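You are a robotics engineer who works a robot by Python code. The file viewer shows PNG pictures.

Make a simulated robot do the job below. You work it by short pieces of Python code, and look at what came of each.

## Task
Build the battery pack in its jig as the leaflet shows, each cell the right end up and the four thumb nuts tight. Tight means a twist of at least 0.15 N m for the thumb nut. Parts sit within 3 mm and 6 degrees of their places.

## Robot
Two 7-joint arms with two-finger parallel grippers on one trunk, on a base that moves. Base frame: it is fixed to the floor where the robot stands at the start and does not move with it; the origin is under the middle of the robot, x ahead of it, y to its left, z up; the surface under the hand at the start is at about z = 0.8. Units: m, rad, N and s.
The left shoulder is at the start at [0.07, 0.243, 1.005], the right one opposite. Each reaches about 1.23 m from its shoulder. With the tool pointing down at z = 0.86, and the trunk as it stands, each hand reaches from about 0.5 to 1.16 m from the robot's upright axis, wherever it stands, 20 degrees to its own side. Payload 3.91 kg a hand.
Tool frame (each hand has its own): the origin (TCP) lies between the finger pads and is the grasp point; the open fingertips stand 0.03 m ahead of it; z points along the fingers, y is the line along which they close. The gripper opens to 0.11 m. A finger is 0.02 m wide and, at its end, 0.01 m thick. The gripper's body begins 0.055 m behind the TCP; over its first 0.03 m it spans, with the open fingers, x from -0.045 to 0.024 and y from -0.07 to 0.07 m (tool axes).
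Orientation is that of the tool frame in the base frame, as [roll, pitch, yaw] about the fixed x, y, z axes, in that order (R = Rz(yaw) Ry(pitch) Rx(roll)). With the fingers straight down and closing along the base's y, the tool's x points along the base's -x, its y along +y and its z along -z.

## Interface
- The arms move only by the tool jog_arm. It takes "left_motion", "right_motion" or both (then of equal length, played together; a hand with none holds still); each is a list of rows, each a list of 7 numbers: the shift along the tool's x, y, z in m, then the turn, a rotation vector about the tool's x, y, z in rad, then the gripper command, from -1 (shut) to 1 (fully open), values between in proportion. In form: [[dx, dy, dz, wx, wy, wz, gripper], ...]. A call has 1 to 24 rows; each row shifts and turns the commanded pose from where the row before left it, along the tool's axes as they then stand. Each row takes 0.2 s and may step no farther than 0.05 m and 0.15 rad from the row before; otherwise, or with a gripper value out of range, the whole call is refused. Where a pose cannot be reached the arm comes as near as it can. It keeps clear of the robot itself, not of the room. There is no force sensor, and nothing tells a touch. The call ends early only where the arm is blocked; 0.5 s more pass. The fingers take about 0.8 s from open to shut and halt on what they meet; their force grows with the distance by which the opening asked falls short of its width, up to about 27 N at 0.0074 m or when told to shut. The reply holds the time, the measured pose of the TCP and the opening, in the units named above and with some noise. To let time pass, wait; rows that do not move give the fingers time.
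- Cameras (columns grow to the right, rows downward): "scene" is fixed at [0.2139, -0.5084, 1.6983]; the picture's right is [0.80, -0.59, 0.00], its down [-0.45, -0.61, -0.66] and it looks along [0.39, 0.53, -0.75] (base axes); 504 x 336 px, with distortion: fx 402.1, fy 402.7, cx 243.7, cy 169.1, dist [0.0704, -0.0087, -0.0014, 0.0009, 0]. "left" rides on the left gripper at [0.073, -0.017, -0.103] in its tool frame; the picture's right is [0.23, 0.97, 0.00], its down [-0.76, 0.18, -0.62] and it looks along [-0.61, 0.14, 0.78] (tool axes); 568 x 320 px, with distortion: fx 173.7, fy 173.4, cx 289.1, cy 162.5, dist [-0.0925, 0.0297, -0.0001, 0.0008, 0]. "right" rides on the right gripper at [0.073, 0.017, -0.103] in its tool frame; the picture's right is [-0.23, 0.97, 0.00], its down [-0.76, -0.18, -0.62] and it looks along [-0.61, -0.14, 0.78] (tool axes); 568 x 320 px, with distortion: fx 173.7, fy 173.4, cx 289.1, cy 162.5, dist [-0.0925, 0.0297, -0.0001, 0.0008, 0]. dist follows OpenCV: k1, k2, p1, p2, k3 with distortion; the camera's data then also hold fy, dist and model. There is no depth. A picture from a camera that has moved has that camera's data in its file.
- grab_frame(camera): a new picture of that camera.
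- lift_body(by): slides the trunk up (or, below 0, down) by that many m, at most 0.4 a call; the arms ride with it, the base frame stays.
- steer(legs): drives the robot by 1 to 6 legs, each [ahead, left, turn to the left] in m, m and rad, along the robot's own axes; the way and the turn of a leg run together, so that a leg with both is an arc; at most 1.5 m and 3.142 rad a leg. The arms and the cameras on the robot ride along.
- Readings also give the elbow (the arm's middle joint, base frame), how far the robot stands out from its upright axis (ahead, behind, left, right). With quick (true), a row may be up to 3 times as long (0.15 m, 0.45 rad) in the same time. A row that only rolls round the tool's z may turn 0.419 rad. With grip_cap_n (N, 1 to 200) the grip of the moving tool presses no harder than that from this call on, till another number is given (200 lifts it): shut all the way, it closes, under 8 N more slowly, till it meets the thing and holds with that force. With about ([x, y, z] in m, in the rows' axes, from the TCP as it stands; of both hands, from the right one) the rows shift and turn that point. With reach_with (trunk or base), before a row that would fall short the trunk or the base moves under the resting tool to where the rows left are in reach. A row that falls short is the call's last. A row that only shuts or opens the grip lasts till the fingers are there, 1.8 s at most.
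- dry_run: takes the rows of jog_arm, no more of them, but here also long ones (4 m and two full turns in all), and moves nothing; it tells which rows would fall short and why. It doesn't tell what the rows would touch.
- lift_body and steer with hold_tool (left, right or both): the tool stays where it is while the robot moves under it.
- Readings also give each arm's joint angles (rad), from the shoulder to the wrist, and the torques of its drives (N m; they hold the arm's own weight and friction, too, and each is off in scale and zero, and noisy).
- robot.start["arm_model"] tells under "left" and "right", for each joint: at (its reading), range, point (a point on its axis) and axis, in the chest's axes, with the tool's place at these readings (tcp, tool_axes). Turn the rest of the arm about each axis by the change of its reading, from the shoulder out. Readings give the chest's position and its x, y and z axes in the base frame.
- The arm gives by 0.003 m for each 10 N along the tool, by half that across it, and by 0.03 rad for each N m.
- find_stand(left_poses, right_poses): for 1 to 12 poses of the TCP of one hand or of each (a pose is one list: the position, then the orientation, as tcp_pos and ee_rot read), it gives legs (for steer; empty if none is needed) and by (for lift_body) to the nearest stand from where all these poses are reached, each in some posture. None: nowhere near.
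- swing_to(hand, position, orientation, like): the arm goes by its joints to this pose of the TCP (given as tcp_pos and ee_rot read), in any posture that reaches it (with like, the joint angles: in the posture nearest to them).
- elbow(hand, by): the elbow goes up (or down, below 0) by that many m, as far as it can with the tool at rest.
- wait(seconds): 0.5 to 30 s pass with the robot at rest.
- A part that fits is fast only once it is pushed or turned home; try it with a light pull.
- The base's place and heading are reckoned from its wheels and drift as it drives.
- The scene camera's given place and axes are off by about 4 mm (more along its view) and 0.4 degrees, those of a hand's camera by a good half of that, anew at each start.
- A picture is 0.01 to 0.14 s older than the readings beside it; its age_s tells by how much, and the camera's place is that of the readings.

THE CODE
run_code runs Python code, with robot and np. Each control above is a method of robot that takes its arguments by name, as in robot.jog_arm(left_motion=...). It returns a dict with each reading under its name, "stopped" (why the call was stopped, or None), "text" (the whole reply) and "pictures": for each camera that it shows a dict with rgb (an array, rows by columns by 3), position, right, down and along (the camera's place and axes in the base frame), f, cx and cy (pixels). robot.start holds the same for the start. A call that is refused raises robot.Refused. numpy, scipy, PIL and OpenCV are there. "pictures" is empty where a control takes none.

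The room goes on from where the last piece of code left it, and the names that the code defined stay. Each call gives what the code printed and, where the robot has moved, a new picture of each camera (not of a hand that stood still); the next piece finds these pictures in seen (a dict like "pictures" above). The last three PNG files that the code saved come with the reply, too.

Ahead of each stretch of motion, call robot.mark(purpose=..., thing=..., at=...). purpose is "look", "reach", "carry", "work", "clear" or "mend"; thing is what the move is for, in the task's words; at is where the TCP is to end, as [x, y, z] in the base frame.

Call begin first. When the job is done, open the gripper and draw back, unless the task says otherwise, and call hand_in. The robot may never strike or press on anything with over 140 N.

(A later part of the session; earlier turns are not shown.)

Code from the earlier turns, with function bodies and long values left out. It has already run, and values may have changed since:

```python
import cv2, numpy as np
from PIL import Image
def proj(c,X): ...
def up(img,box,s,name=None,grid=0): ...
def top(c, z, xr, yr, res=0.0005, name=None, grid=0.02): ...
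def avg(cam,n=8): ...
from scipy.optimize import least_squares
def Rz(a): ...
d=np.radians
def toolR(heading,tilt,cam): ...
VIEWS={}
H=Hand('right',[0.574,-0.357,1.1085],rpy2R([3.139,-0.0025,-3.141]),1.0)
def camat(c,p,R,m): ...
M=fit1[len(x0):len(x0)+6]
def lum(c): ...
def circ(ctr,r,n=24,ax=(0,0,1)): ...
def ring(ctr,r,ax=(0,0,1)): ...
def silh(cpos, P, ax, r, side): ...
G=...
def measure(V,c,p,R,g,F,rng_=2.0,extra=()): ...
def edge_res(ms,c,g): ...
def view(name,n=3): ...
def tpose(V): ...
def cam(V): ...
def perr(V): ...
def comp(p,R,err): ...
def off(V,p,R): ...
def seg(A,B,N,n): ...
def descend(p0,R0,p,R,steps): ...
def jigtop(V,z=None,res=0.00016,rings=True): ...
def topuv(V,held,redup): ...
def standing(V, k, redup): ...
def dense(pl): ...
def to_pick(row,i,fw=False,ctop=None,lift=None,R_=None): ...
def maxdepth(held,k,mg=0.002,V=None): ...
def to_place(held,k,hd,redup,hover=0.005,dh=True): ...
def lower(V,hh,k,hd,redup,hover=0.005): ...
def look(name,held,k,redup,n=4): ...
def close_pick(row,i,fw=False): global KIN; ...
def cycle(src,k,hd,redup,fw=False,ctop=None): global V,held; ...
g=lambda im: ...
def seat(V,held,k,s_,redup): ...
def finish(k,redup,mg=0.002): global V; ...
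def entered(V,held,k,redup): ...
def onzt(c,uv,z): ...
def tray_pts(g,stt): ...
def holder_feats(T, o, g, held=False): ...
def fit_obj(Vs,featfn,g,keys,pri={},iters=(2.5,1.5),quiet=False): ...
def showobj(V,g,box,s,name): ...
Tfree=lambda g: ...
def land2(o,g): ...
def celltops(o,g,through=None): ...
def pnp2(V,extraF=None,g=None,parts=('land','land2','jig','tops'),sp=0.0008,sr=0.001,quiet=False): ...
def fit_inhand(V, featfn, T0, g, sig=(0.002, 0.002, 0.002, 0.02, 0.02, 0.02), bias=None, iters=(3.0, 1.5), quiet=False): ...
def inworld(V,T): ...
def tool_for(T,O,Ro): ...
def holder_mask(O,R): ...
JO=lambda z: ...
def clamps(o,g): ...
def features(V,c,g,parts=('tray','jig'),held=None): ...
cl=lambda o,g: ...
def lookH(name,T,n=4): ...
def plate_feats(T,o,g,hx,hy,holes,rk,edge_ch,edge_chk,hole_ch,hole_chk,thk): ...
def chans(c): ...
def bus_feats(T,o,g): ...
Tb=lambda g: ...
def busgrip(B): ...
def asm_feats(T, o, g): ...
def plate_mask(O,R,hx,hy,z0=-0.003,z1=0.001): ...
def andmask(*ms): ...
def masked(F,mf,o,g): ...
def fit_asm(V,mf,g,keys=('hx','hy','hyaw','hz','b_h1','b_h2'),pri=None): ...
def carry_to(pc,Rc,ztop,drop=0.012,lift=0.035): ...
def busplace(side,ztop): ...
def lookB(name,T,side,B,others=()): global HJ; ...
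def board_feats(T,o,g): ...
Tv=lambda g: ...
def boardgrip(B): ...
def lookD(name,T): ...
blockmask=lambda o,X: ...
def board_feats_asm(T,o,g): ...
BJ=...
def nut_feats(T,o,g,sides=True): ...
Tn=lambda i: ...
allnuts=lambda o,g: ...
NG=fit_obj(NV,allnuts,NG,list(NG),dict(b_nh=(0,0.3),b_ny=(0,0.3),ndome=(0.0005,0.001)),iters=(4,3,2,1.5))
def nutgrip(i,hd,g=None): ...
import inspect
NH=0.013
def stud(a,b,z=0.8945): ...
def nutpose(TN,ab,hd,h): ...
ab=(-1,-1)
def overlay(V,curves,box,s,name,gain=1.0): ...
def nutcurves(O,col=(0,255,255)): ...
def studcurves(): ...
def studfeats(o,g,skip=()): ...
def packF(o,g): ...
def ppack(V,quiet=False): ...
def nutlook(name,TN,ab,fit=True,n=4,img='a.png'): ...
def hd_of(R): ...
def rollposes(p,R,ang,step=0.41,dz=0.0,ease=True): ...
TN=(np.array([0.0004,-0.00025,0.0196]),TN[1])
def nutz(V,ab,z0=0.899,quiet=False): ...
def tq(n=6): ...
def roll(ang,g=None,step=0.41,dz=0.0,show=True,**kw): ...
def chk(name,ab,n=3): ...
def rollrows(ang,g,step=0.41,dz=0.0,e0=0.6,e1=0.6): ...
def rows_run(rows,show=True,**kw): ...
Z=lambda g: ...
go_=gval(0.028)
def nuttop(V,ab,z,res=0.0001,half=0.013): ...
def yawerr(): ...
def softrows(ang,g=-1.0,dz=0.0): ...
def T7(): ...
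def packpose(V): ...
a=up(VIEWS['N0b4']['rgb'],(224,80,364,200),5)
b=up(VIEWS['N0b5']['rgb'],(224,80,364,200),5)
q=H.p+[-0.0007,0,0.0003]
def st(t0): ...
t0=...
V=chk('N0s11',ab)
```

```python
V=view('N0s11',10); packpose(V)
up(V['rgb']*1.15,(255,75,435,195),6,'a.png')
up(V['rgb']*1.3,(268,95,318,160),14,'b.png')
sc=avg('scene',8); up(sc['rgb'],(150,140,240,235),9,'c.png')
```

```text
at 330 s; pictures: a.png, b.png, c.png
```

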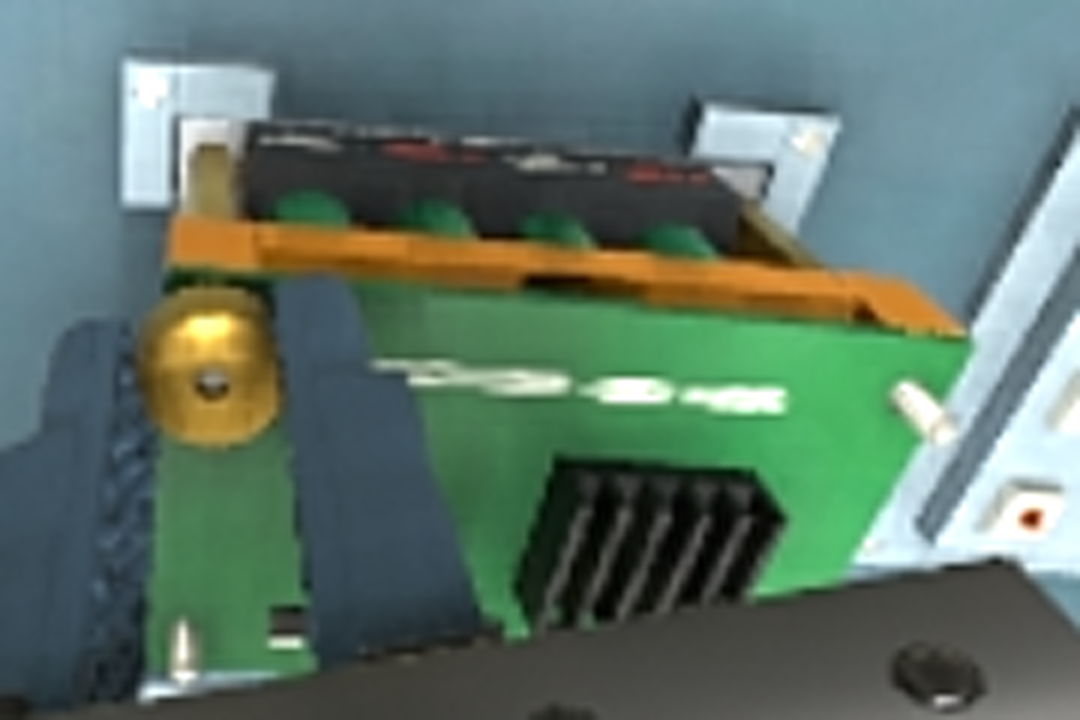

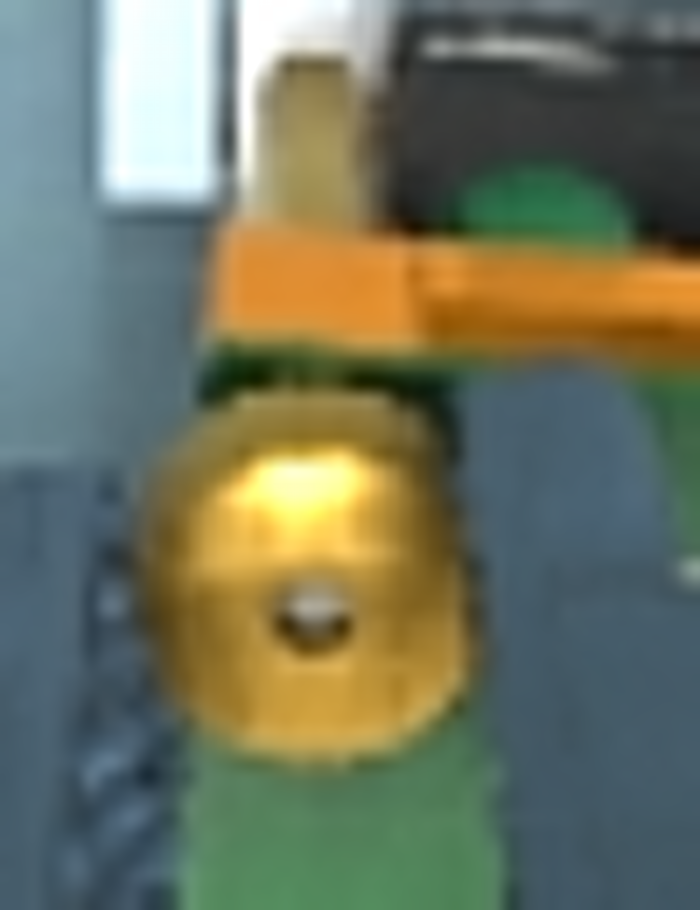

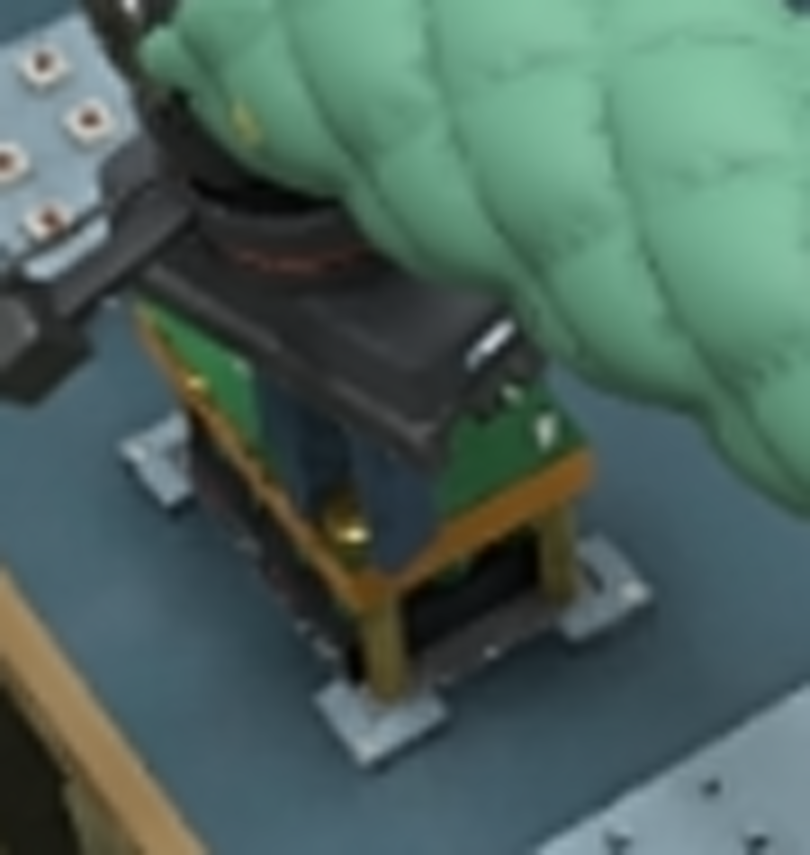

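```python
def nutface(V,res=0.0001,half=0.012,zt=0.0203):
    c=camat(V,np.zeros(3),np.eye(3),M); n=int(2*half/res)
    uvp=None
    j,i=np.meshgrid(np.arange(n),np.arange(n))
    X=np.stack([half-i*res,-half+j*res,np.full(i.shape,zt)],-1); uv=proj(c,X).astype(np.float32)
    return cv2.remap(V['rgb'].astype(np.float32),uv[...,0],uv[...,1],cv2.INTER_CUBIC)
names=['N0grip','N0top','N0hov','N0in2','N0in4','N0t1','N0t2','N0t3','N0t4','N0b1','N0s2','N0b2','N0s3','N0s3c','N0b3','N0s4','N0s5','N0s6','N0s7','N0b4','N0s8','N0s9','N0s10','N0b5','N0s11']
ims=[]
for nm in names:
    f=nutface(VIEWS[nm],0.00012); g_=np.log(np.maximum(f[...,0]+f[...,1],10)); hp=g_-cv2.GaussianBlur(g_,(0,0),14)
    im=np.clip(128+hp*600,0,255).astype(np.uint8); im=cv2.cvtColor(im,cv2.COLOR_GRAY2RGB); cv2.putText(im,nm,(2,12),0,0.45,(255,0,0),1); ims.append(im)
Image.fromarray(np.vstack([np.hstack(ims[i:i+5]) for i in range(0,25,5)])).save('a.png')
```

```text
at 330 s; pictures: a.png
```

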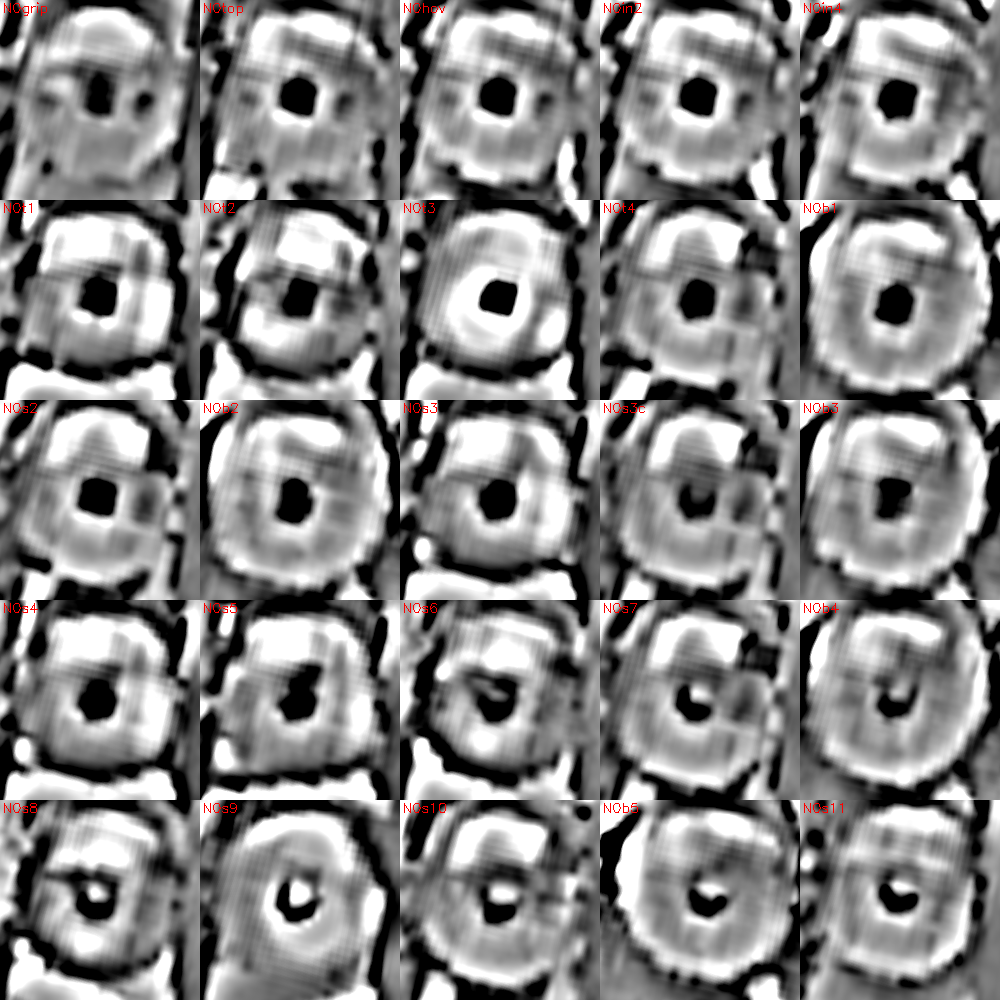

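```python
def inz(V):
    def ft(T,o,g): return nut_feats(T,o,g)[1:]
    t=fit_inhand(V,ft,(np.array([0.0003,-0.0002,0.0205]),TN[1]),NG,sig=(0.00003,0.0005,0.003,0.0005,0.0005,0.0005),quiet=True); return (t[0]*1e3).round(2)
for nm in ['N0in2','N0in4','N0t1','N0t2','N0t3','N0t4','N0s2','N0s3','N0s3c','N0s4','N0s6','N0s7','N0s8','N0s9','N0s10','N0s11']: print(nm,inz(VIEWS[nm]),VIEWS[nm]['r']['right_grip_width'])
t0=H.r['time_s']
rows_run([[0,0,0.0008,0,0,0.2,-1.0],[0,0,0.0007,0,0,0.25,-1.0],[0,0,0,0,0,0.12,-1.0],[0,0,0,0,0,0.03,-1.0]],show=False); st(t0)
V=chk('N0s12',ab); print(packpose(V),inz(V))
```

```text
N0in2 [ 0.3  -0.14 20.25] 0.0207
N0in4 [ 0.3  -0.12 19.62] 0.0201
N0t1 [ 0.3  -0.41 20.45] 0.0196
N0t2 [ 3.000e-01 -1.000e-02  2.044e+01] 0.0197
N0t3 [ 0.3   0.04 20.46] 0.0197
N0t4 [ 0.3  -0.29 19.64] 0.0197
N0s2 [ 0.3  -0.46 19.83] 0.02
N0s3 [ 0.3  -0.47 19.92] 0.02
N0s3c [ 0.3  -0.37 19.27] 0.02
N0s4 [ 0.3  -0.33 19.84] 0.0197
N0s6 [ 0.3  -0.19 19.86] 0.0197
N0s7 [ 0.3  -0.38 19.19] 0.0197
N0s8 [ 0.3  -0.19 20.26] 0.02
N0s9 [ 0.3  -0.26 19.81] 0.0198
N0s10 [ 0.3  -0.08 19.46] 0.0206
N0s11 [ 0.3  -0.33 21.39] 0.0197
dt 1.0 hd 162.3 T7 -0.10 yaw -5.6 w 0.0197 z 0.9174 [42.77, -1.14, 18.39, 1.38, 0.24, -0.84, -0.1] -1.216
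pnp n 283 rms 0.95 e [-0.71 -0.16  0.43 -3.45 -2.54  1.82] sd [0.11 0.12 0.12] err [[-3.8, 1.8, 4.6], [-9.2, -5.0, 5.8]]
nut top z 0.8949 lateral 0.12 mm n 22 tcp z 0.9180
hd 162 tcp-stud [-0.8  0.9] tq [42.77, -1.14, 18.39, 1.38, 0.24, -0.84, -0.1] [4.363, -1.745]
(array([ -0.86831177,  -0.01939223, -14.12908973]), np.int64(49)) [ 0.3  -0.16 21.44]
at 331 s; pictures: scene, right
```

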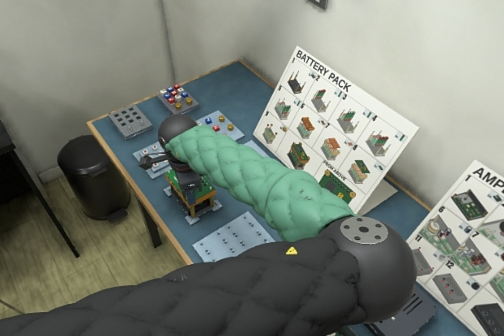

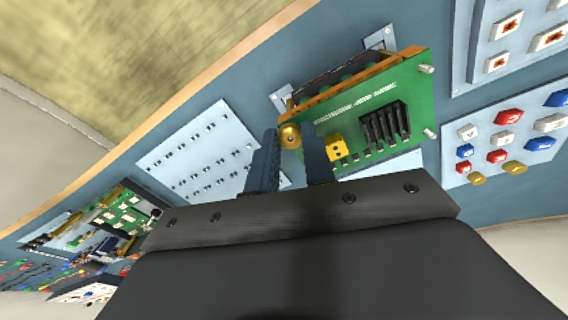

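```python
for k in range(4):
    t0=H.r['time_s']
    rows_run([[0,0,0,0,0,a,-1.0] for a in (0.2,0.22,0.09,0.025)],show=False); st(t0)
    if T7()>0.17: break
V=chk('N0s13',ab); print(packpose(V),inz(V))
up(V['rgb']*1.1,(264,105,318,165),12,'a.png')
```

```text
dt 1.0 hd 131.7 T7 0.15 yaw -3.6 w 0.0205 z 0.9177 [42.78, 1.27, 17.18, 0.57, 0.17, 0.09, 0.15] -0.688
dt 1.1 hd 101.0 T7 -0.16 yaw 6.4 w 0.0200 z 0.9170 [43.28, -0.83, 18.49, 1.43, -0.03, -0.26, -0.16] -0.148
dt 1.2 hd 70.4 T7 0.22 yaw -0.6 w 0.0205 z 0.9170 [43.35, 0.6, 18.16, 0.67, -0.15, 0.1, 0.22] 0.372
pnp n 155 rms 0.75 e [ 1.46  1.63  0.14 -4.78  6.35 -0.87] sd [0.1  0.17 0.14] err [[-2.7, 1.9, 3.8], [-2.2, 6.9, -0.1]]
nut top z 0.8960 lateral 0.71 mm n 20 tcp z 0.9172
hd 70 tcp-stud [0.2 0.9] tq [43.35, 0.6, 18.16, 0.67, -0.15, 0.1, 0.22] [2.967, -3.316]
(array([-0.73734536, -0.96887239, -8.87478622]), np.int64(28)) [ 0.3  -0.18 19.79]
at 334 s; pictures: scene, right, a.png
```

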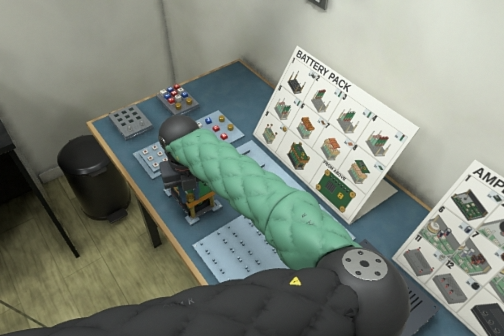

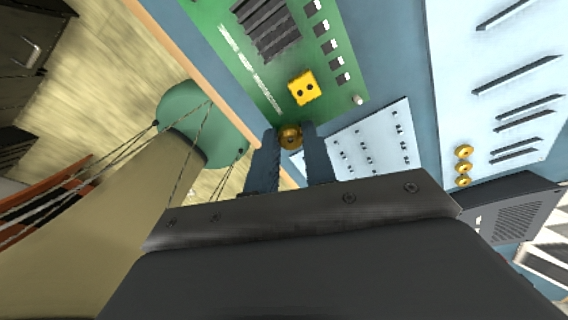

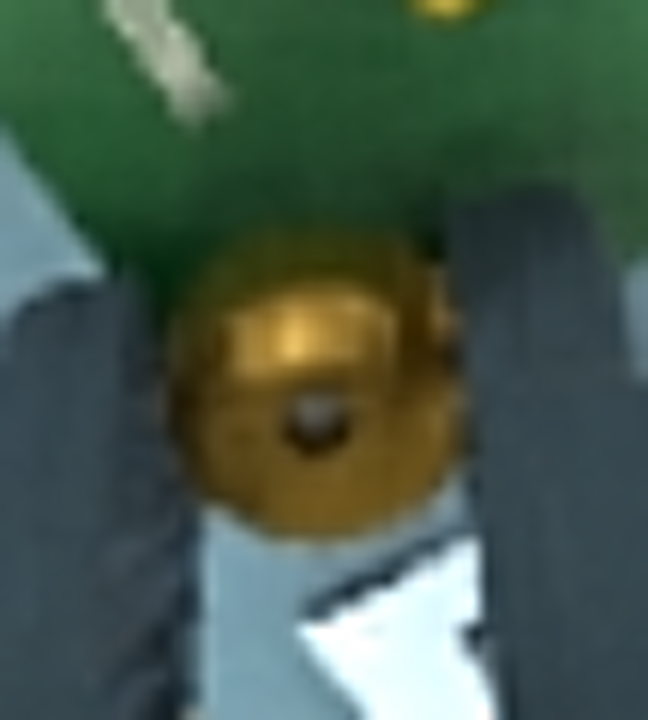

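```python
for k in range(2):
    t0=H.r['time_s']; H.r=robot.wait(seconds=0.5); st(t0)
```

```text
dt 0.5 hd 70.4 T7 0.10 yaw 3.4 w 0.0205 z 0.9170 [44.67, 1.48, 18.49, 1.26, -0.29, 0.1, 0.1] 0.374
dt 0.5 hd 70.4 T7 0.09 yaw 3.4 w 0.0205 z 0.9170 [44.62, 1.18, 18.36, 0.88, -0.29, 0.16, 0.09] 0.374
at 335 s; pictures: scene
```

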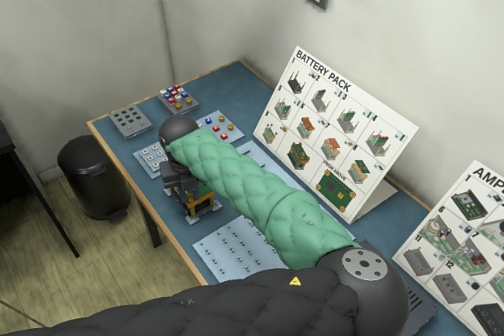

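```python
for k in range(4):
    t0=H.r['time_s']
    rows_run([[0,0,0,0,0,0.012,-1.0]],show=False); st(t0)
    if T7()>0.24: break
```

```text
dt 0.4 hd 69.7 T7 0.14 yaw -4.6 w 0.0205 z 0.9170 [44.42, 1.15, 18.34, 0.67, -0.19, 0.12, 0.14] 0.377
dt 0.3 hd 69.0 T7 0.12 yaw -7.6 w 0.0205 z 0.9170 [45.04, 0.8, 19.46, 0.74, -0.3, 0.03, 0.12] 0.386
dt 0.4 hd 68.3 T7 0.14 yaw -5.6 w 0.0206 z 0.9174 [45.52, 1.92, 19.46, 0.96, -0.22, 0.27, 0.14] 0.401
dt 0.5 hd 67.6 T7 0.06 yaw -3.6 w 0.0206 z 0.9174 [44.42, 0.77, 18.22, 0.55, -0.19, 0.3, 0.06] 0.417
at 337 s; pictures: scene
```

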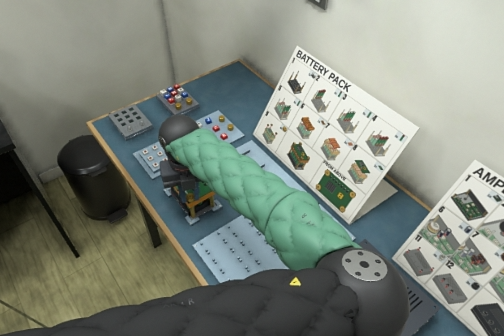

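```python
for k in range(9):
    t0=H.r['time_s']
    rows_run([[0,0,0,0,0,0.085,-1.0],[0,0,0,0,0,0.02,-1.0]],show=False); st(t0)
    if T7()>0.24 and k>1: break
```

```text
dt 0.6 hd 61.6 T7 -0.03 yaw -2.6 w 0.0207 z 0.9174 [44.7, 2.14, 17.88, 1.1, -0.03, 0.39, -0.03] 0.524
dt 0.6 hd 55.6 T7 -0.07 yaw -1.6 w 0.0208 z 0.9173 [44.21, 0.63, 17.87, 0.57, -0.2, 0.35, -0.07] 0.627
dt 0.6 hd 49.6 T7 -0.02 yaw 3.4 w 0.0208 z 0.9173 [44.4, 1.4, 18.85, 1.16, -0.17, 0.37, -0.02] 0.733
dt 0.6 hd 43.6 T7 -0.22 yaw 3.4 w 0.0205 z 0.9174 [43.37, 0.18, 18.21, 2.78, 0.15, 0.18, -0.22] 0.84
dt 0.7 hd 37.5 T7 -0.19 yaw 9.4 w 0.0201 z 0.9173 [42.37, -0.53, 16.69, 3.9, 0.71, 0.19, -0.19] 0.951
dt 0.7 hd 31.5 T7 -0.01 yaw -2.6 w 0.0198 z 0.9173 [42.2, 1.44, 19.3, 1.24, -0.48, 0.15, -0.01] 1.042
dt 0.6 hd 25.5 T7 0.08 yaw -2.6 w 0.0197 z 0.9173 [44.53, 1.26, 18.82, 1.77, -0.08, 0.2, 0.08] 1.14
dt 0.7 hd 19.5 T7 0.12 yaw 1.4 w 0.0201 z 0.9167 [42.64, 0.71, 17.54, 3.64, 0.5, 0.4, 0.12] 1.251
dt 0.8 hd 13.5 T7 0.16 yaw 3.4 w 0.0205 z 0.9167 [42.14, -0.57, 18.57, 3.86, 0.66, -0.26, 0.16] 1.358
at 343 s; pictures: scene, right
```

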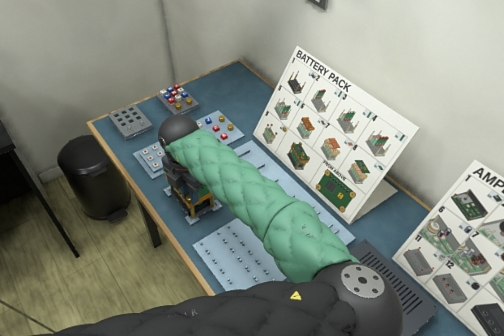

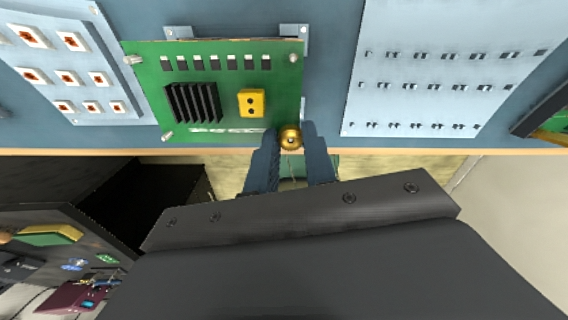

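```python
V=view('N0end',6); o,n=packpose(V); print(o,n)
c=cam(V)
im=top(c,0.897,(0.455,0.555),(0.04,0.195),0.00015,None,0.01).copy()
Image.fromarray(im).save('a.png')
top(cam(VIEWS['N0top']),0.812,(0.62,0.76),(-0.25,-0.06),0.0002,'b.png',0.02)
top(cam(VIEWS['Dhov']),0.812,(0.62,0.76),(-0.25,-0.06),0.0002,'c.png',0.02) if False else top(cam(VIEWS['N0pre']),0.812,(0.62,0.76),(-0.25,-0.06),0.0002,'c.png',0.02)
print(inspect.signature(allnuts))
```

```text
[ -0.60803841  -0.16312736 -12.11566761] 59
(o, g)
at 343 s; pictures: a.png, b.png, c.png
```

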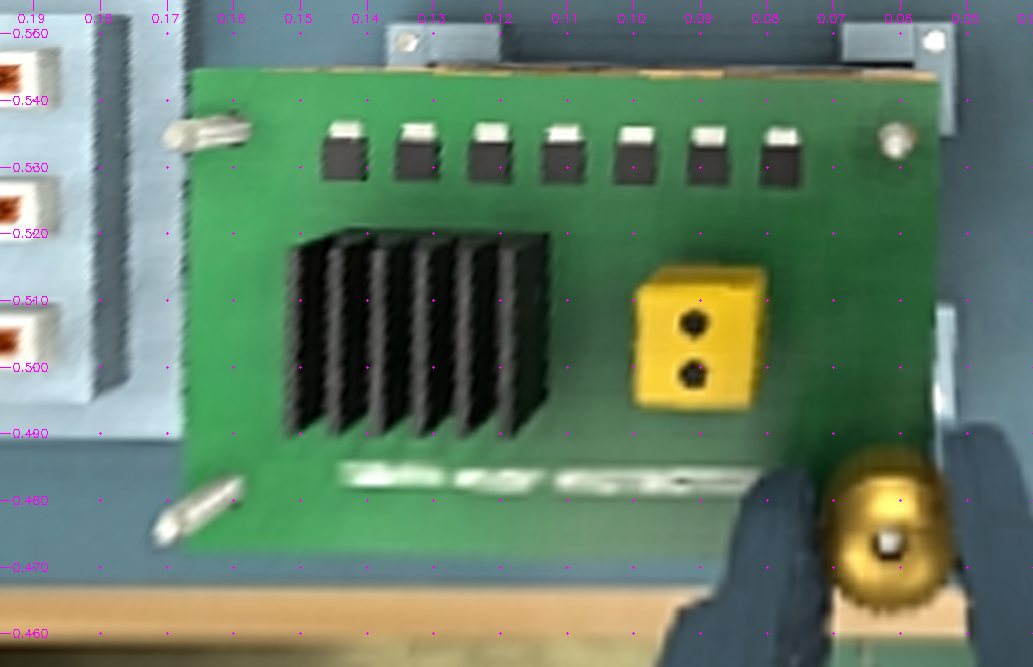

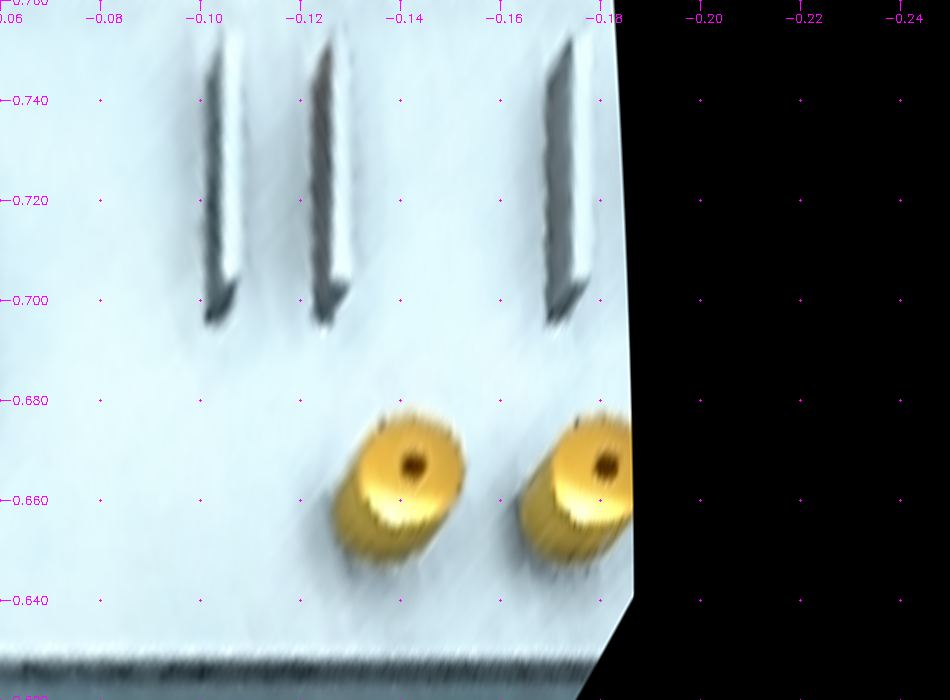

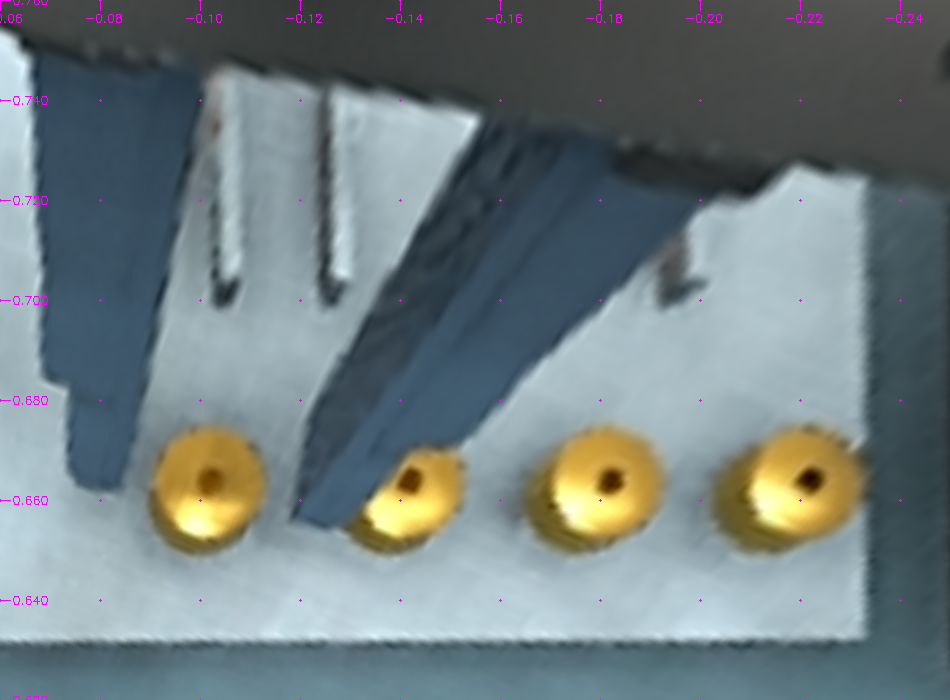

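```python
HS=dict(kx0_=-0.0145,kx1_=0.0150,ky0_=0.002,ky1_=0.036,kz_=0.013,b_hs=0.0)
def hs_feats(o,g):
    O,R=Tv(g); ol=(o-O)@R; F=[]
    def W(g,X): O,R=Tv(g); return X[0]@R.T+O,X[1]@R.T,X[2]@R.T
    ck=lambda i,o:(o>1.5*i+15)
    for key,sg in (('ky0_',-1),('ky1_',1)):
        top_=sg*(ol[1]-g[key])<0
        F.append(dict(fn=lambda g,o,key=key,sg=sg,top_=top_:W(g,seg(np.array([g['kx0_']+0.002,g[key],g['kz_']*top_]),np.array([g['kx1_']-0.002,g[key],g['kz_']*top_]),(0,sg,0),12)),ch='G',sign=1,bias='b_hs',own=None,chk=ck,sd=0.4))
    for key,sg in (('kx0_',-1),('kx1_',1)):
        if sg*(ol[0]-g[key])>0:
            F.append(dict(fn=lambda g,o,key=key,sg=sg:W(g,seg(np.array([g[key],g['ky0_']+0.002,0]),np.array([g[key],g['ky1_']-0.002,0]),(sg,0,0),12)),ch='G',sign=1,bias='b_hs',own=None,chk=ck,sd=0.4))
        else:
            for ky in ('ky0_','ky1_'):
                if (ky=='ky0_')==(ol[1]<g['ky0_']) and abs(ol[1]-g[ky])>0.02:
                    F.append(dict(fn=lambda g,o,key=key,sg=sg,ky=ky:W(g,seg(np.array([g[key],g[ky],0.002]),np.array([g[key],g[ky],g['kz_']-0.002]),(sg,0,0),4)),ch='G',sign=1,bias='b_hs',own=None,chk=ck,sd=0.5))
    return F
data=[]
for nm in ['Drel','N0t1','N0t2','N0t3','N0s3','N0s6','N0s8','N0s9','N0s11','N0s12','N0s13','N0end']:
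    W=VIEWS[nm]; o,n=packpose(W); g=dict(BJ); g['vx']+=o[0]*1e-3; g['vy']+=o[1]*1e-3; g['vyaw']+=o[2]*1e-3; data.append((W,g))
ks=list(HS)
for rg in (3.0,1.5):
    MS=[]
    for W,g in data:
        c=cam(W); p,R=tpose(W); gg={**G,**g,**HS}; MS.append((measure(W,c,p,R,gg,hs_feats(c['position'],gg),rg),c,gg))
    s=least_squares(lambda z:np.r_[np.concatenate([edge_res(ms,c,{**gg,**dict(zip(ks,z))}) for ms,c,gg in MS]),z[-1]/0.3],[HS[k] for k in ks],x_scale=[1e-3]*5+[0.3],loss='soft_l1'); HS.update(zip(ks,map(float,s.x)))
print({k:round(v,4) for k,v in HS.items()},np.sqrt(np.diag(np.linalg.inv(s.jac.T@s.jac))).round(4),len(s.fun),np.sqrt(np.mean(s.fun**2)))
print('far-left',np.hypot(0.030-HS['kx1_'],0.055-HS['ky1_']),'near-left',np.hypot(-0.030-HS['kx0_'],0.055-HS['ky1_']))
W,g=data[-1]; O,R=Tv(g); B=lambda x,y,z:O+R@[x,y,z]
cur=[([B(HS['kx0_'],HS['ky0_'],z),B(HS['kx1_'],HS['ky0_'],z),B(HS['kx1_'],HS['ky1_'],z),B(HS['kx0_'],HS['ky1_'],z),B(HS['kx0_'],HS['ky0_'],z)],(255,0,0)) for z in (0,HS['kz_'])]
cur+=[(ring(B(a*0.03,b*0.055,z),0.002),(0,0,255)) for a in (1,-1) for b in (1,-1) for z in (0,0.0106)]
overlay(W,cur,(110,30,320,160),5.5,'a.png')
```

```text
{'kx0_': -0.0137, 'kx1_': 0.0139, 'ky0_': 0.0022, 'ky1_': 0.0357, 'kz_': 0.0111, 'b_hs': 0.1058} [1.000e-04 1.000e-04 1.000e-04 1.000e-04 2.000e-04 1.418e-01] 311 1.2211098641534701
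far-left 0.025170160283359635 near-left 0.025247218793004553
at 343 s; pictures: a.png
```

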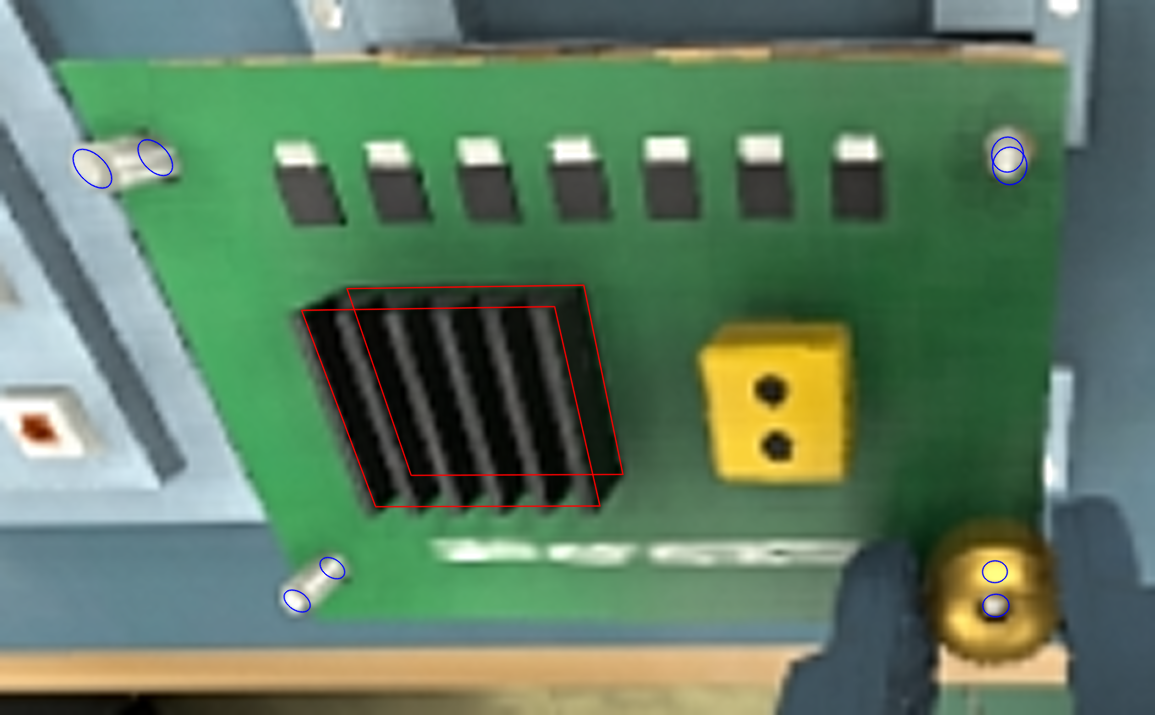

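```python
SO=dict(sdx=0.,sdy=0.,sdyaw=0.,b_st=0.,b_tip=0.)
def studB(g,a,b,z): O,R=Tv(g); return np.r_[(O+R@(np.array([g['sdx'],g['sdy'],0])+Rz(g['sdyaw'])@[a*0.030,b*0.05495,0]))[:2],z]
def studfeats(o,g,skip=()):
    F=[]; ez=np.array([0,0,1.])
    for a in (1,-1):
        for b in (1,-1):
            if (a,b) in skip: continue
            t=studB(g,a,b,0.8945); v=o-t; v/=np.linalg.norm(v)
            if v[2]<0.93:
              for side in (1,-1):
                def fn(g,o,a=a,b=b,side=side):
                    P=np.array([studB(g,a,b,z) for z in np.linspace(0.8865,0.8925,4)]); X,N=silh(o,P,ez,0.002,side); return X,np.tile(ez,(4,1)),N
                F.append(dict(fn=fn,ch='R',sign=-1,bias='b_st',own=('r',a,b),chk=lambda i,o:(i-o>30),sd=0.4,span=1.5))
            X,T_,N=circ(t,0.002,12)
            F.append(dict(fn=lambda g,o,a=a,b=b:circ(studB(g,a,b,0.8945),0.002,12),ch='R',sign=-1,bias='b_tip',own=('r',a,b),chk=lambda i,o:(i-o>30),sd=0.4,span=1.5,mask=(N@v<0.02)|(v[2]>0.98)))
    return F
ks=list(SO)
for sel in (['Drel'],['N0t2','N0t3'],['N0s8','N0s9'],['N0s11','N0s12'],['N0s13','N0end'],['N0s9','N0s11','N0s12','N0s13','N0end']):
    so=dict.fromkeys(ks,0.0); dd=[(W,g) for W,g in data if any(W is VIEWS[n] for n in sel)]
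    for rg in (2.0,1.3):
        MS=[]
        for W,g in dd:
            c=cam(W); p,R=tpose(W); gg={**G,**g,**so}; MS.append((measure(W,c,p,R,gg,studfeats(c['position'],gg,[(-1,-1)]),rg),c,gg))
        s=least_squares(lambda z:np.r_[np.concatenate([edge_res(ms,c,{**gg,**dict(zip(ks,z))}) for ms,c,gg in MS]),z/np.array([.001,.001,.015,.4,.4])],[so[k] for k in ks],x_scale=[1e-3,1e-3,1e-2,.3,.3],loss='soft_l1'); so.update(zip(ks,map(float,s.x)))
    print(sel,(s.x[:3]*1e3).round(2),s.x[3:].round(2),(np.sqrt(np.diag(np.linalg.inv(s.jac.T@s.jac)))[:3]*1e3).round(2),len(s.fun),np.sqrt(np.mean(s.fun**2)).round(2))
SO=so; PB={**data[-1][1],**SO}
for a in (1,-1):
    for b in (1,-1): print(a,b,((studB(PB,a,b,0.8945)-stud(a,b))*1e3).round(2))
```

```text
['Drel'] [-0.47  0.22  2.51] [-0.1  -0.31] [0.18 0.09 2.79] 25 0.74
['N0t2', 'N0t3'] [-0.1   0.25  8.9 ] [ 0.51 -0.07] [0.07 0.09 1.04] 63 0.78
['N0s8', 'N0s9'] [0.41 0.22 2.03] [ 0.4  -0.04] [0.08 0.09 1.17] 58 0.92
['N0s11', 'N0s12'] [0.13 0.18 3.78] [ 0.22 -0.09] [0.22 0.17 3.42] 46 1.08
['N0s13', 'N0end'] [0.27 0.33 1.96] [ 0.5  -0.27] [0.07 0.1  1.01] 55 1.19
['N0s9', 'N0s11', 'N0s12', 'N0s13', 'N0end'] [0.28 0.36 1.9 ] [ 0.36 -0.26] [0.05 0.07 0.84] 129 1.08
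1 1 [ 0.91 -0.58  0.  ]
1 -1 [-0.84 -0.46  0.  ]
-1 1 [0.92 0.38 0.  ]
-1 -1 [-0.83  0.49  0.  ]
at 343 s; pictures: none, as the robot has not moved
```

```python
def nutsF(idx):
    def f(o,g):
        F=[]
        for i in idx: F+=nut_feats(Tn(i),o,g)
        return F
    return f
ERRN=[np.array([-0.0027,0.0012,0.0022]),np.array([-0.002,0.001,-0.001])]
def to_nut(i,hd,name,ztop=0.958):
    pg,Rg=nutgrip(i,hd); pc,Rc=comp(pg,Rg,ERRN)
    up_=H.p+[0,0,0.022]; a=pc+[0,0,0.035]
    m1=H.p+0.35*(a-H.p); m1[2]=ztop
    m2=H.p+0.85*(a-H.p); m2[2]=0.5*(ztop+a[2])+0.003
    h0=hd_of(H.R); h0=h0 if h0>-100 else h0+360
    if 'hd_unw' in globals() and hd_unw is not None: h0=hd_unw
    Rm=lambda t:toolR(d(h0+t*(hd-h0)),0,1)
    pl=H.plan([(up_,H.R),(m1,Rm(0.45)),(m2,Rm(0.88)),(a,Rc)],v=0.038,w=0.145)
    pl+=descend(*pl[-1],pc,Rc,[0.017,0.012,0.006])
    return pl,pg,Rg
hd_unw=None
pl,pg,Rg=to_nut(1,130,'N1')
print(len(pl)); print(np.array([np.r_[a,hd_of(b)] for a,b in pl]).round(3)); print(H.dry(pl))
```

```text
19
[[ 4.77000e-01  6.00000e-02  9.34000e-01  1.34850e+01]
 [ 4.79000e-01  5.80000e-02  9.43000e-01  2.13010e+01]
 [ 4.86000e-01  5.00000e-02  9.48000e-01  2.94180e+01]
 [ 4.96000e-01  3.90000e-02  9.53000e-01  3.75350e+01]
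 [ 5.09000e-01  2.60000e-02  9.55000e-01  4.56510e+01]
 [ 5.22000e-01  1.10000e-02  9.57000e-01  5.37680e+01]
 [ 5.36000e-01 -3.00000e-03  9.58000e-01  6.18850e+01]
 [ 5.48000e-01 -1.70000e-02  9.58000e-01  7.00020e+01]
 [ 5.62000e-01 -3.10000e-02  9.55000e-01  7.81180e+01]
 [ 5.77000e-01 -4.70000e-02  9.51000e-01  8.62350e+01]
 [ 5.93000e-01 -6.40000e-02  9.44000e-01  9.43520e+01]
 [ 6.09000e-01 -8.10000e-02  9.36000e-01  1.02469e+02]
 [ 6.25000e-01 -9.80000e-02  9.26000e-01  1.10585e+02]
 [ 6.41000e-01 -1.16000e-01  9.13000e-01  1.18702e+02]
 [ 6.57000e-01 -1.33000e-01  8.86000e-01  1.26641e+02]
 [ 6.63000e-01 -1.40000e-01  8.73000e-01  1.30057e+02]
 [ 6.63000e-01 -1.40000e-01  8.56000e-01  1.30057e+02]
 [ 6.63000e-01 -1.40000e-01  8.44000e-01  1.30057e+02]
 [ 6.63000e-01 -1.40000e-01  8.38000e-01  1.30057e+02]]
every row is in reach
at 343 s; pictures: scene
```

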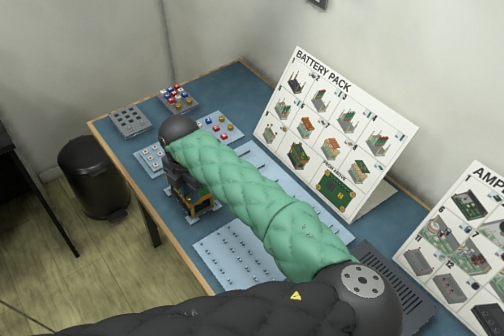

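```python
robot.mark(purpose='clear',thing='thumb nut 1',at=list(H.p+[0,0,0.022]))
H.grip(go_,show=False)
robot.mark(purpose='reach',thing='thumb nut 2',at=list(pg))
H.run(pl,go_)
V=view('N1at',3); pnp2(V,nutsF([1,2,3]),NG,parts=('land2','clamps')); print(off(V,pg,Rg))
up(V['rgb'],(214,110,364,230),6,'a.png')
```

```text
t 347.6 cmd [ 0.6634 -0.1399  0.8378] err mm [-4.3 -0.2  4.4] mrad [-5. -0. -8.] w 0.0274 q [1.43, 0.62, -1.84, 1.64, -1.73, 1.23, -1.2] elb z 1.213
pnp n 89 rms 0.74 e [-0.04  0.2   0.5  -0.34  0.01  4.28] sd [0.06 0.14 0.23] err [[-4.5, 0.6, 4.2], [-4.0, 1.0, -4.4]]
off mm [-1.79 -0.64  2.03] mrad [-2.  -0.  -3.4]
at 348 s; pictures: scene, right, a.png
```

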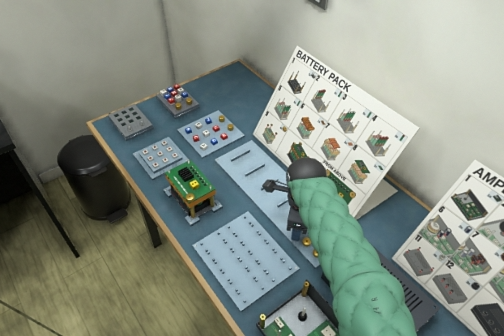

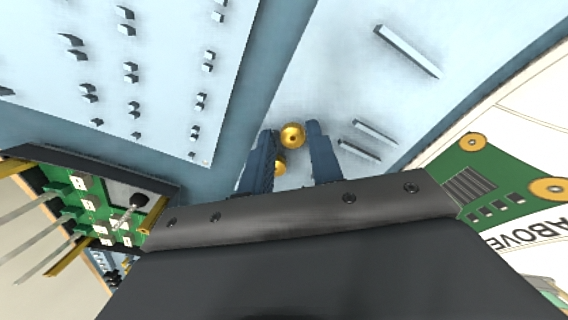

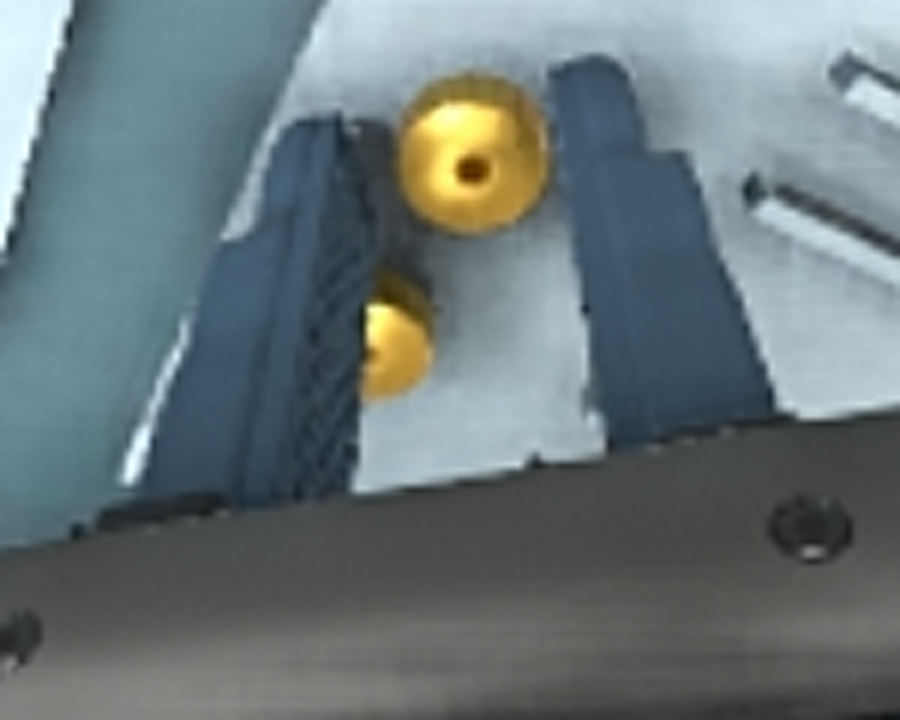

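```python
def take_nut(V,pg,name,gain=0.8):
    o=tpose(V)[0]-pg; q=H.p-gain*o
    H.run([(q,H.R),(q,H.R)],-1.0)
    V=view(name,4)
    T0=(np.array([0,0,pg[2]-NG['nz']+0.0]),np.diag([-1.,1,-1]))
    pm=H.r['right_tcp_pos']; T0=(np.array([0,0,pm[2]-NG['nz']]),T0[1])
    T=fit_inhand(V,nut_feats,T0,NG,sig=(0.002,0.0004,0.0006,0.004,0.01,0.001)); print('in hand',(T[0]*1e3).round(2),'prior z',T0[0][2])
    up(V['rgb'],(244,110,344,190),7,'a.png'); return V,T
V,TN=take_nut(V,pg,'N1grip')
```

```text
t 348.2 cmd [ 0.6649 -0.1394  0.8362] err mm [-5.1  1.1  2.8] mrad [-1. -0. -2.] w 0.0205 q [1.42, 0.62, -1.84, 1.63, -1.73, 1.22, -1.21] elb z 1.214
inhand n 29 rms 0.72 d [-0.77 -0.14 -0.3   0.08 -2.98  0.  ] [] sd [ 0.34  0.12  0.58  3.98 10.04  1.  ]
in hand [ 0.77 -0.14 20.47] prior z 0.020171908878244826
at 348 s; pictures: scene, right, a.png
```

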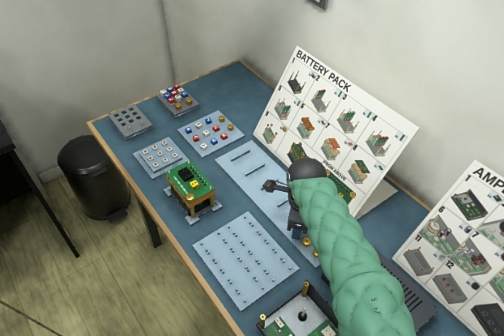

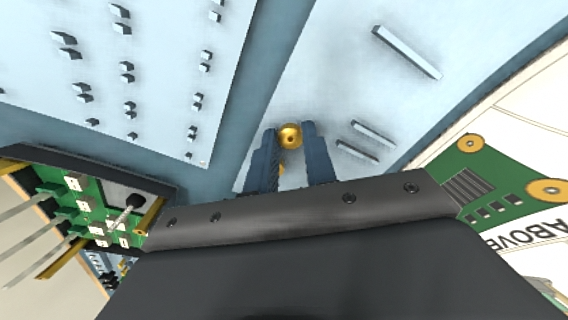

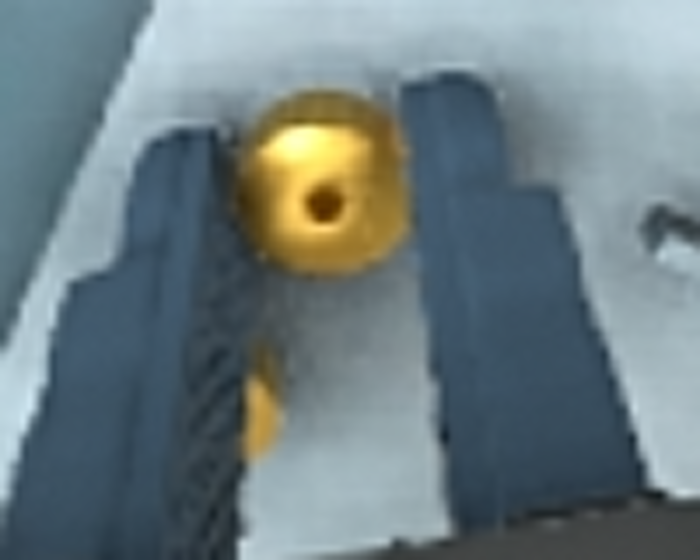

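```python
stud0=stud
def stud(a,b,z=0.8945): return studB(PB,a,b,z)
ERRS=[np.array([-0.0036,0.0013,0.0024]),np.array([-0.003,0.002,-0.001])]
def to_stud(TN,ab,hd,name,thing,h=0.020):
    p,R=nutpose(TN,ab,hd,h); pc,Rc=comp(p,R,ERRS)
    h0=hd_of(H.R); ztop=0.966; a=np.r_[pc[:2],ztop-0.004]
    m1=H.p+0.22*(a-H.p); m1[2]=0.935
    m2=H.p+0.72*(a-H.p); m2[2]=ztop
    Rm=lambda t:toolR(d(h0+t*(hd-h0)),0,1)
    pl=H.plan([(H.p+[0,0,0.03],H.R),(m1,Rm(0.32)),(m2,Rm(0.76)),(a,Rc)],v=0.038,w=0.145)
    pl+=descend(*pl[-1],pc,Rc,[0.5,0.35,0.15])
    t=H.dry(pl); print(len(pl),t); assert 'every row' in t
    P=np.array([q for q,_ in pl]); near=(np.abs(P[:,0]-0.5036)<0.075)&(np.abs(P[:,1]-0.116)<0.1); print('lowest over the pack',P[near,2].min().round(3)); assert P[near,2].min()>0.94
    robot.mark(purpose='carry',thing=thing,at=list(nutpose(TN,ab,hd,-0.007)[0]))
    H.run(pl)
    V=view(name,4); o,n=packpose(V); print('pack',o.round(2),n,off(V,p,R),[np.round(x*1e3,1).tolist() for x in perr(V)],H.r["right joints allow a turn about the tool's z of"])
    T=fit_inhand(V,nut_feats,TN,NG,sig=(0.002,0.0004,0.0004,0.004,0.01,0.001)); print('in hand',(T[0]*1e3).round(2))
    O=inworld(V,T)[0]; print('nut-stud',((O-stud(*ab)-[0,0,NH])*1e3).round(2))
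    overlay(V,studcurves()+nutcurves(O),(234,100,354,190),9,'a.png',1.3)
    return V,T
ab=(1,1); HD0=256
V,T=to_stud(TN,ab,HD0,'N1top','thumb nut 2')
```

```text
20 every row is in reach
lowest over the pack 0.946
t 352.7 cmd [0.5381 0.1701 0.9456] err mm [-2.7  2.9  3.3] mrad [ 0. -5. -6.] w 0.0205 q [1.53, 0.2, -1.8, 1.73, -1.67, 1.34, -2.92] elb z 1.263
pack [-0.69 -0.09 -9.97] 41 off mm [-0.16  0.77  0.15] mrad [ 2.3 -6.  -3.6] [[-3.8, 2.1, 2.6], [-0.7, -4.0, -4.6]] [5.934, 0.0]
inhand n 29 rms 0.72 d [ 0.01  0.04 -0.09 -0.13 -2.83 -0.  ] [] sd [ 0.24  0.11  0.38  3.98 10.    1.  ]
in hand [ 0.76 -0.1  20.56]
nut-stud [-0.08  0.84 20.06]
at 353 s; pictures: scene, right, a.png
```

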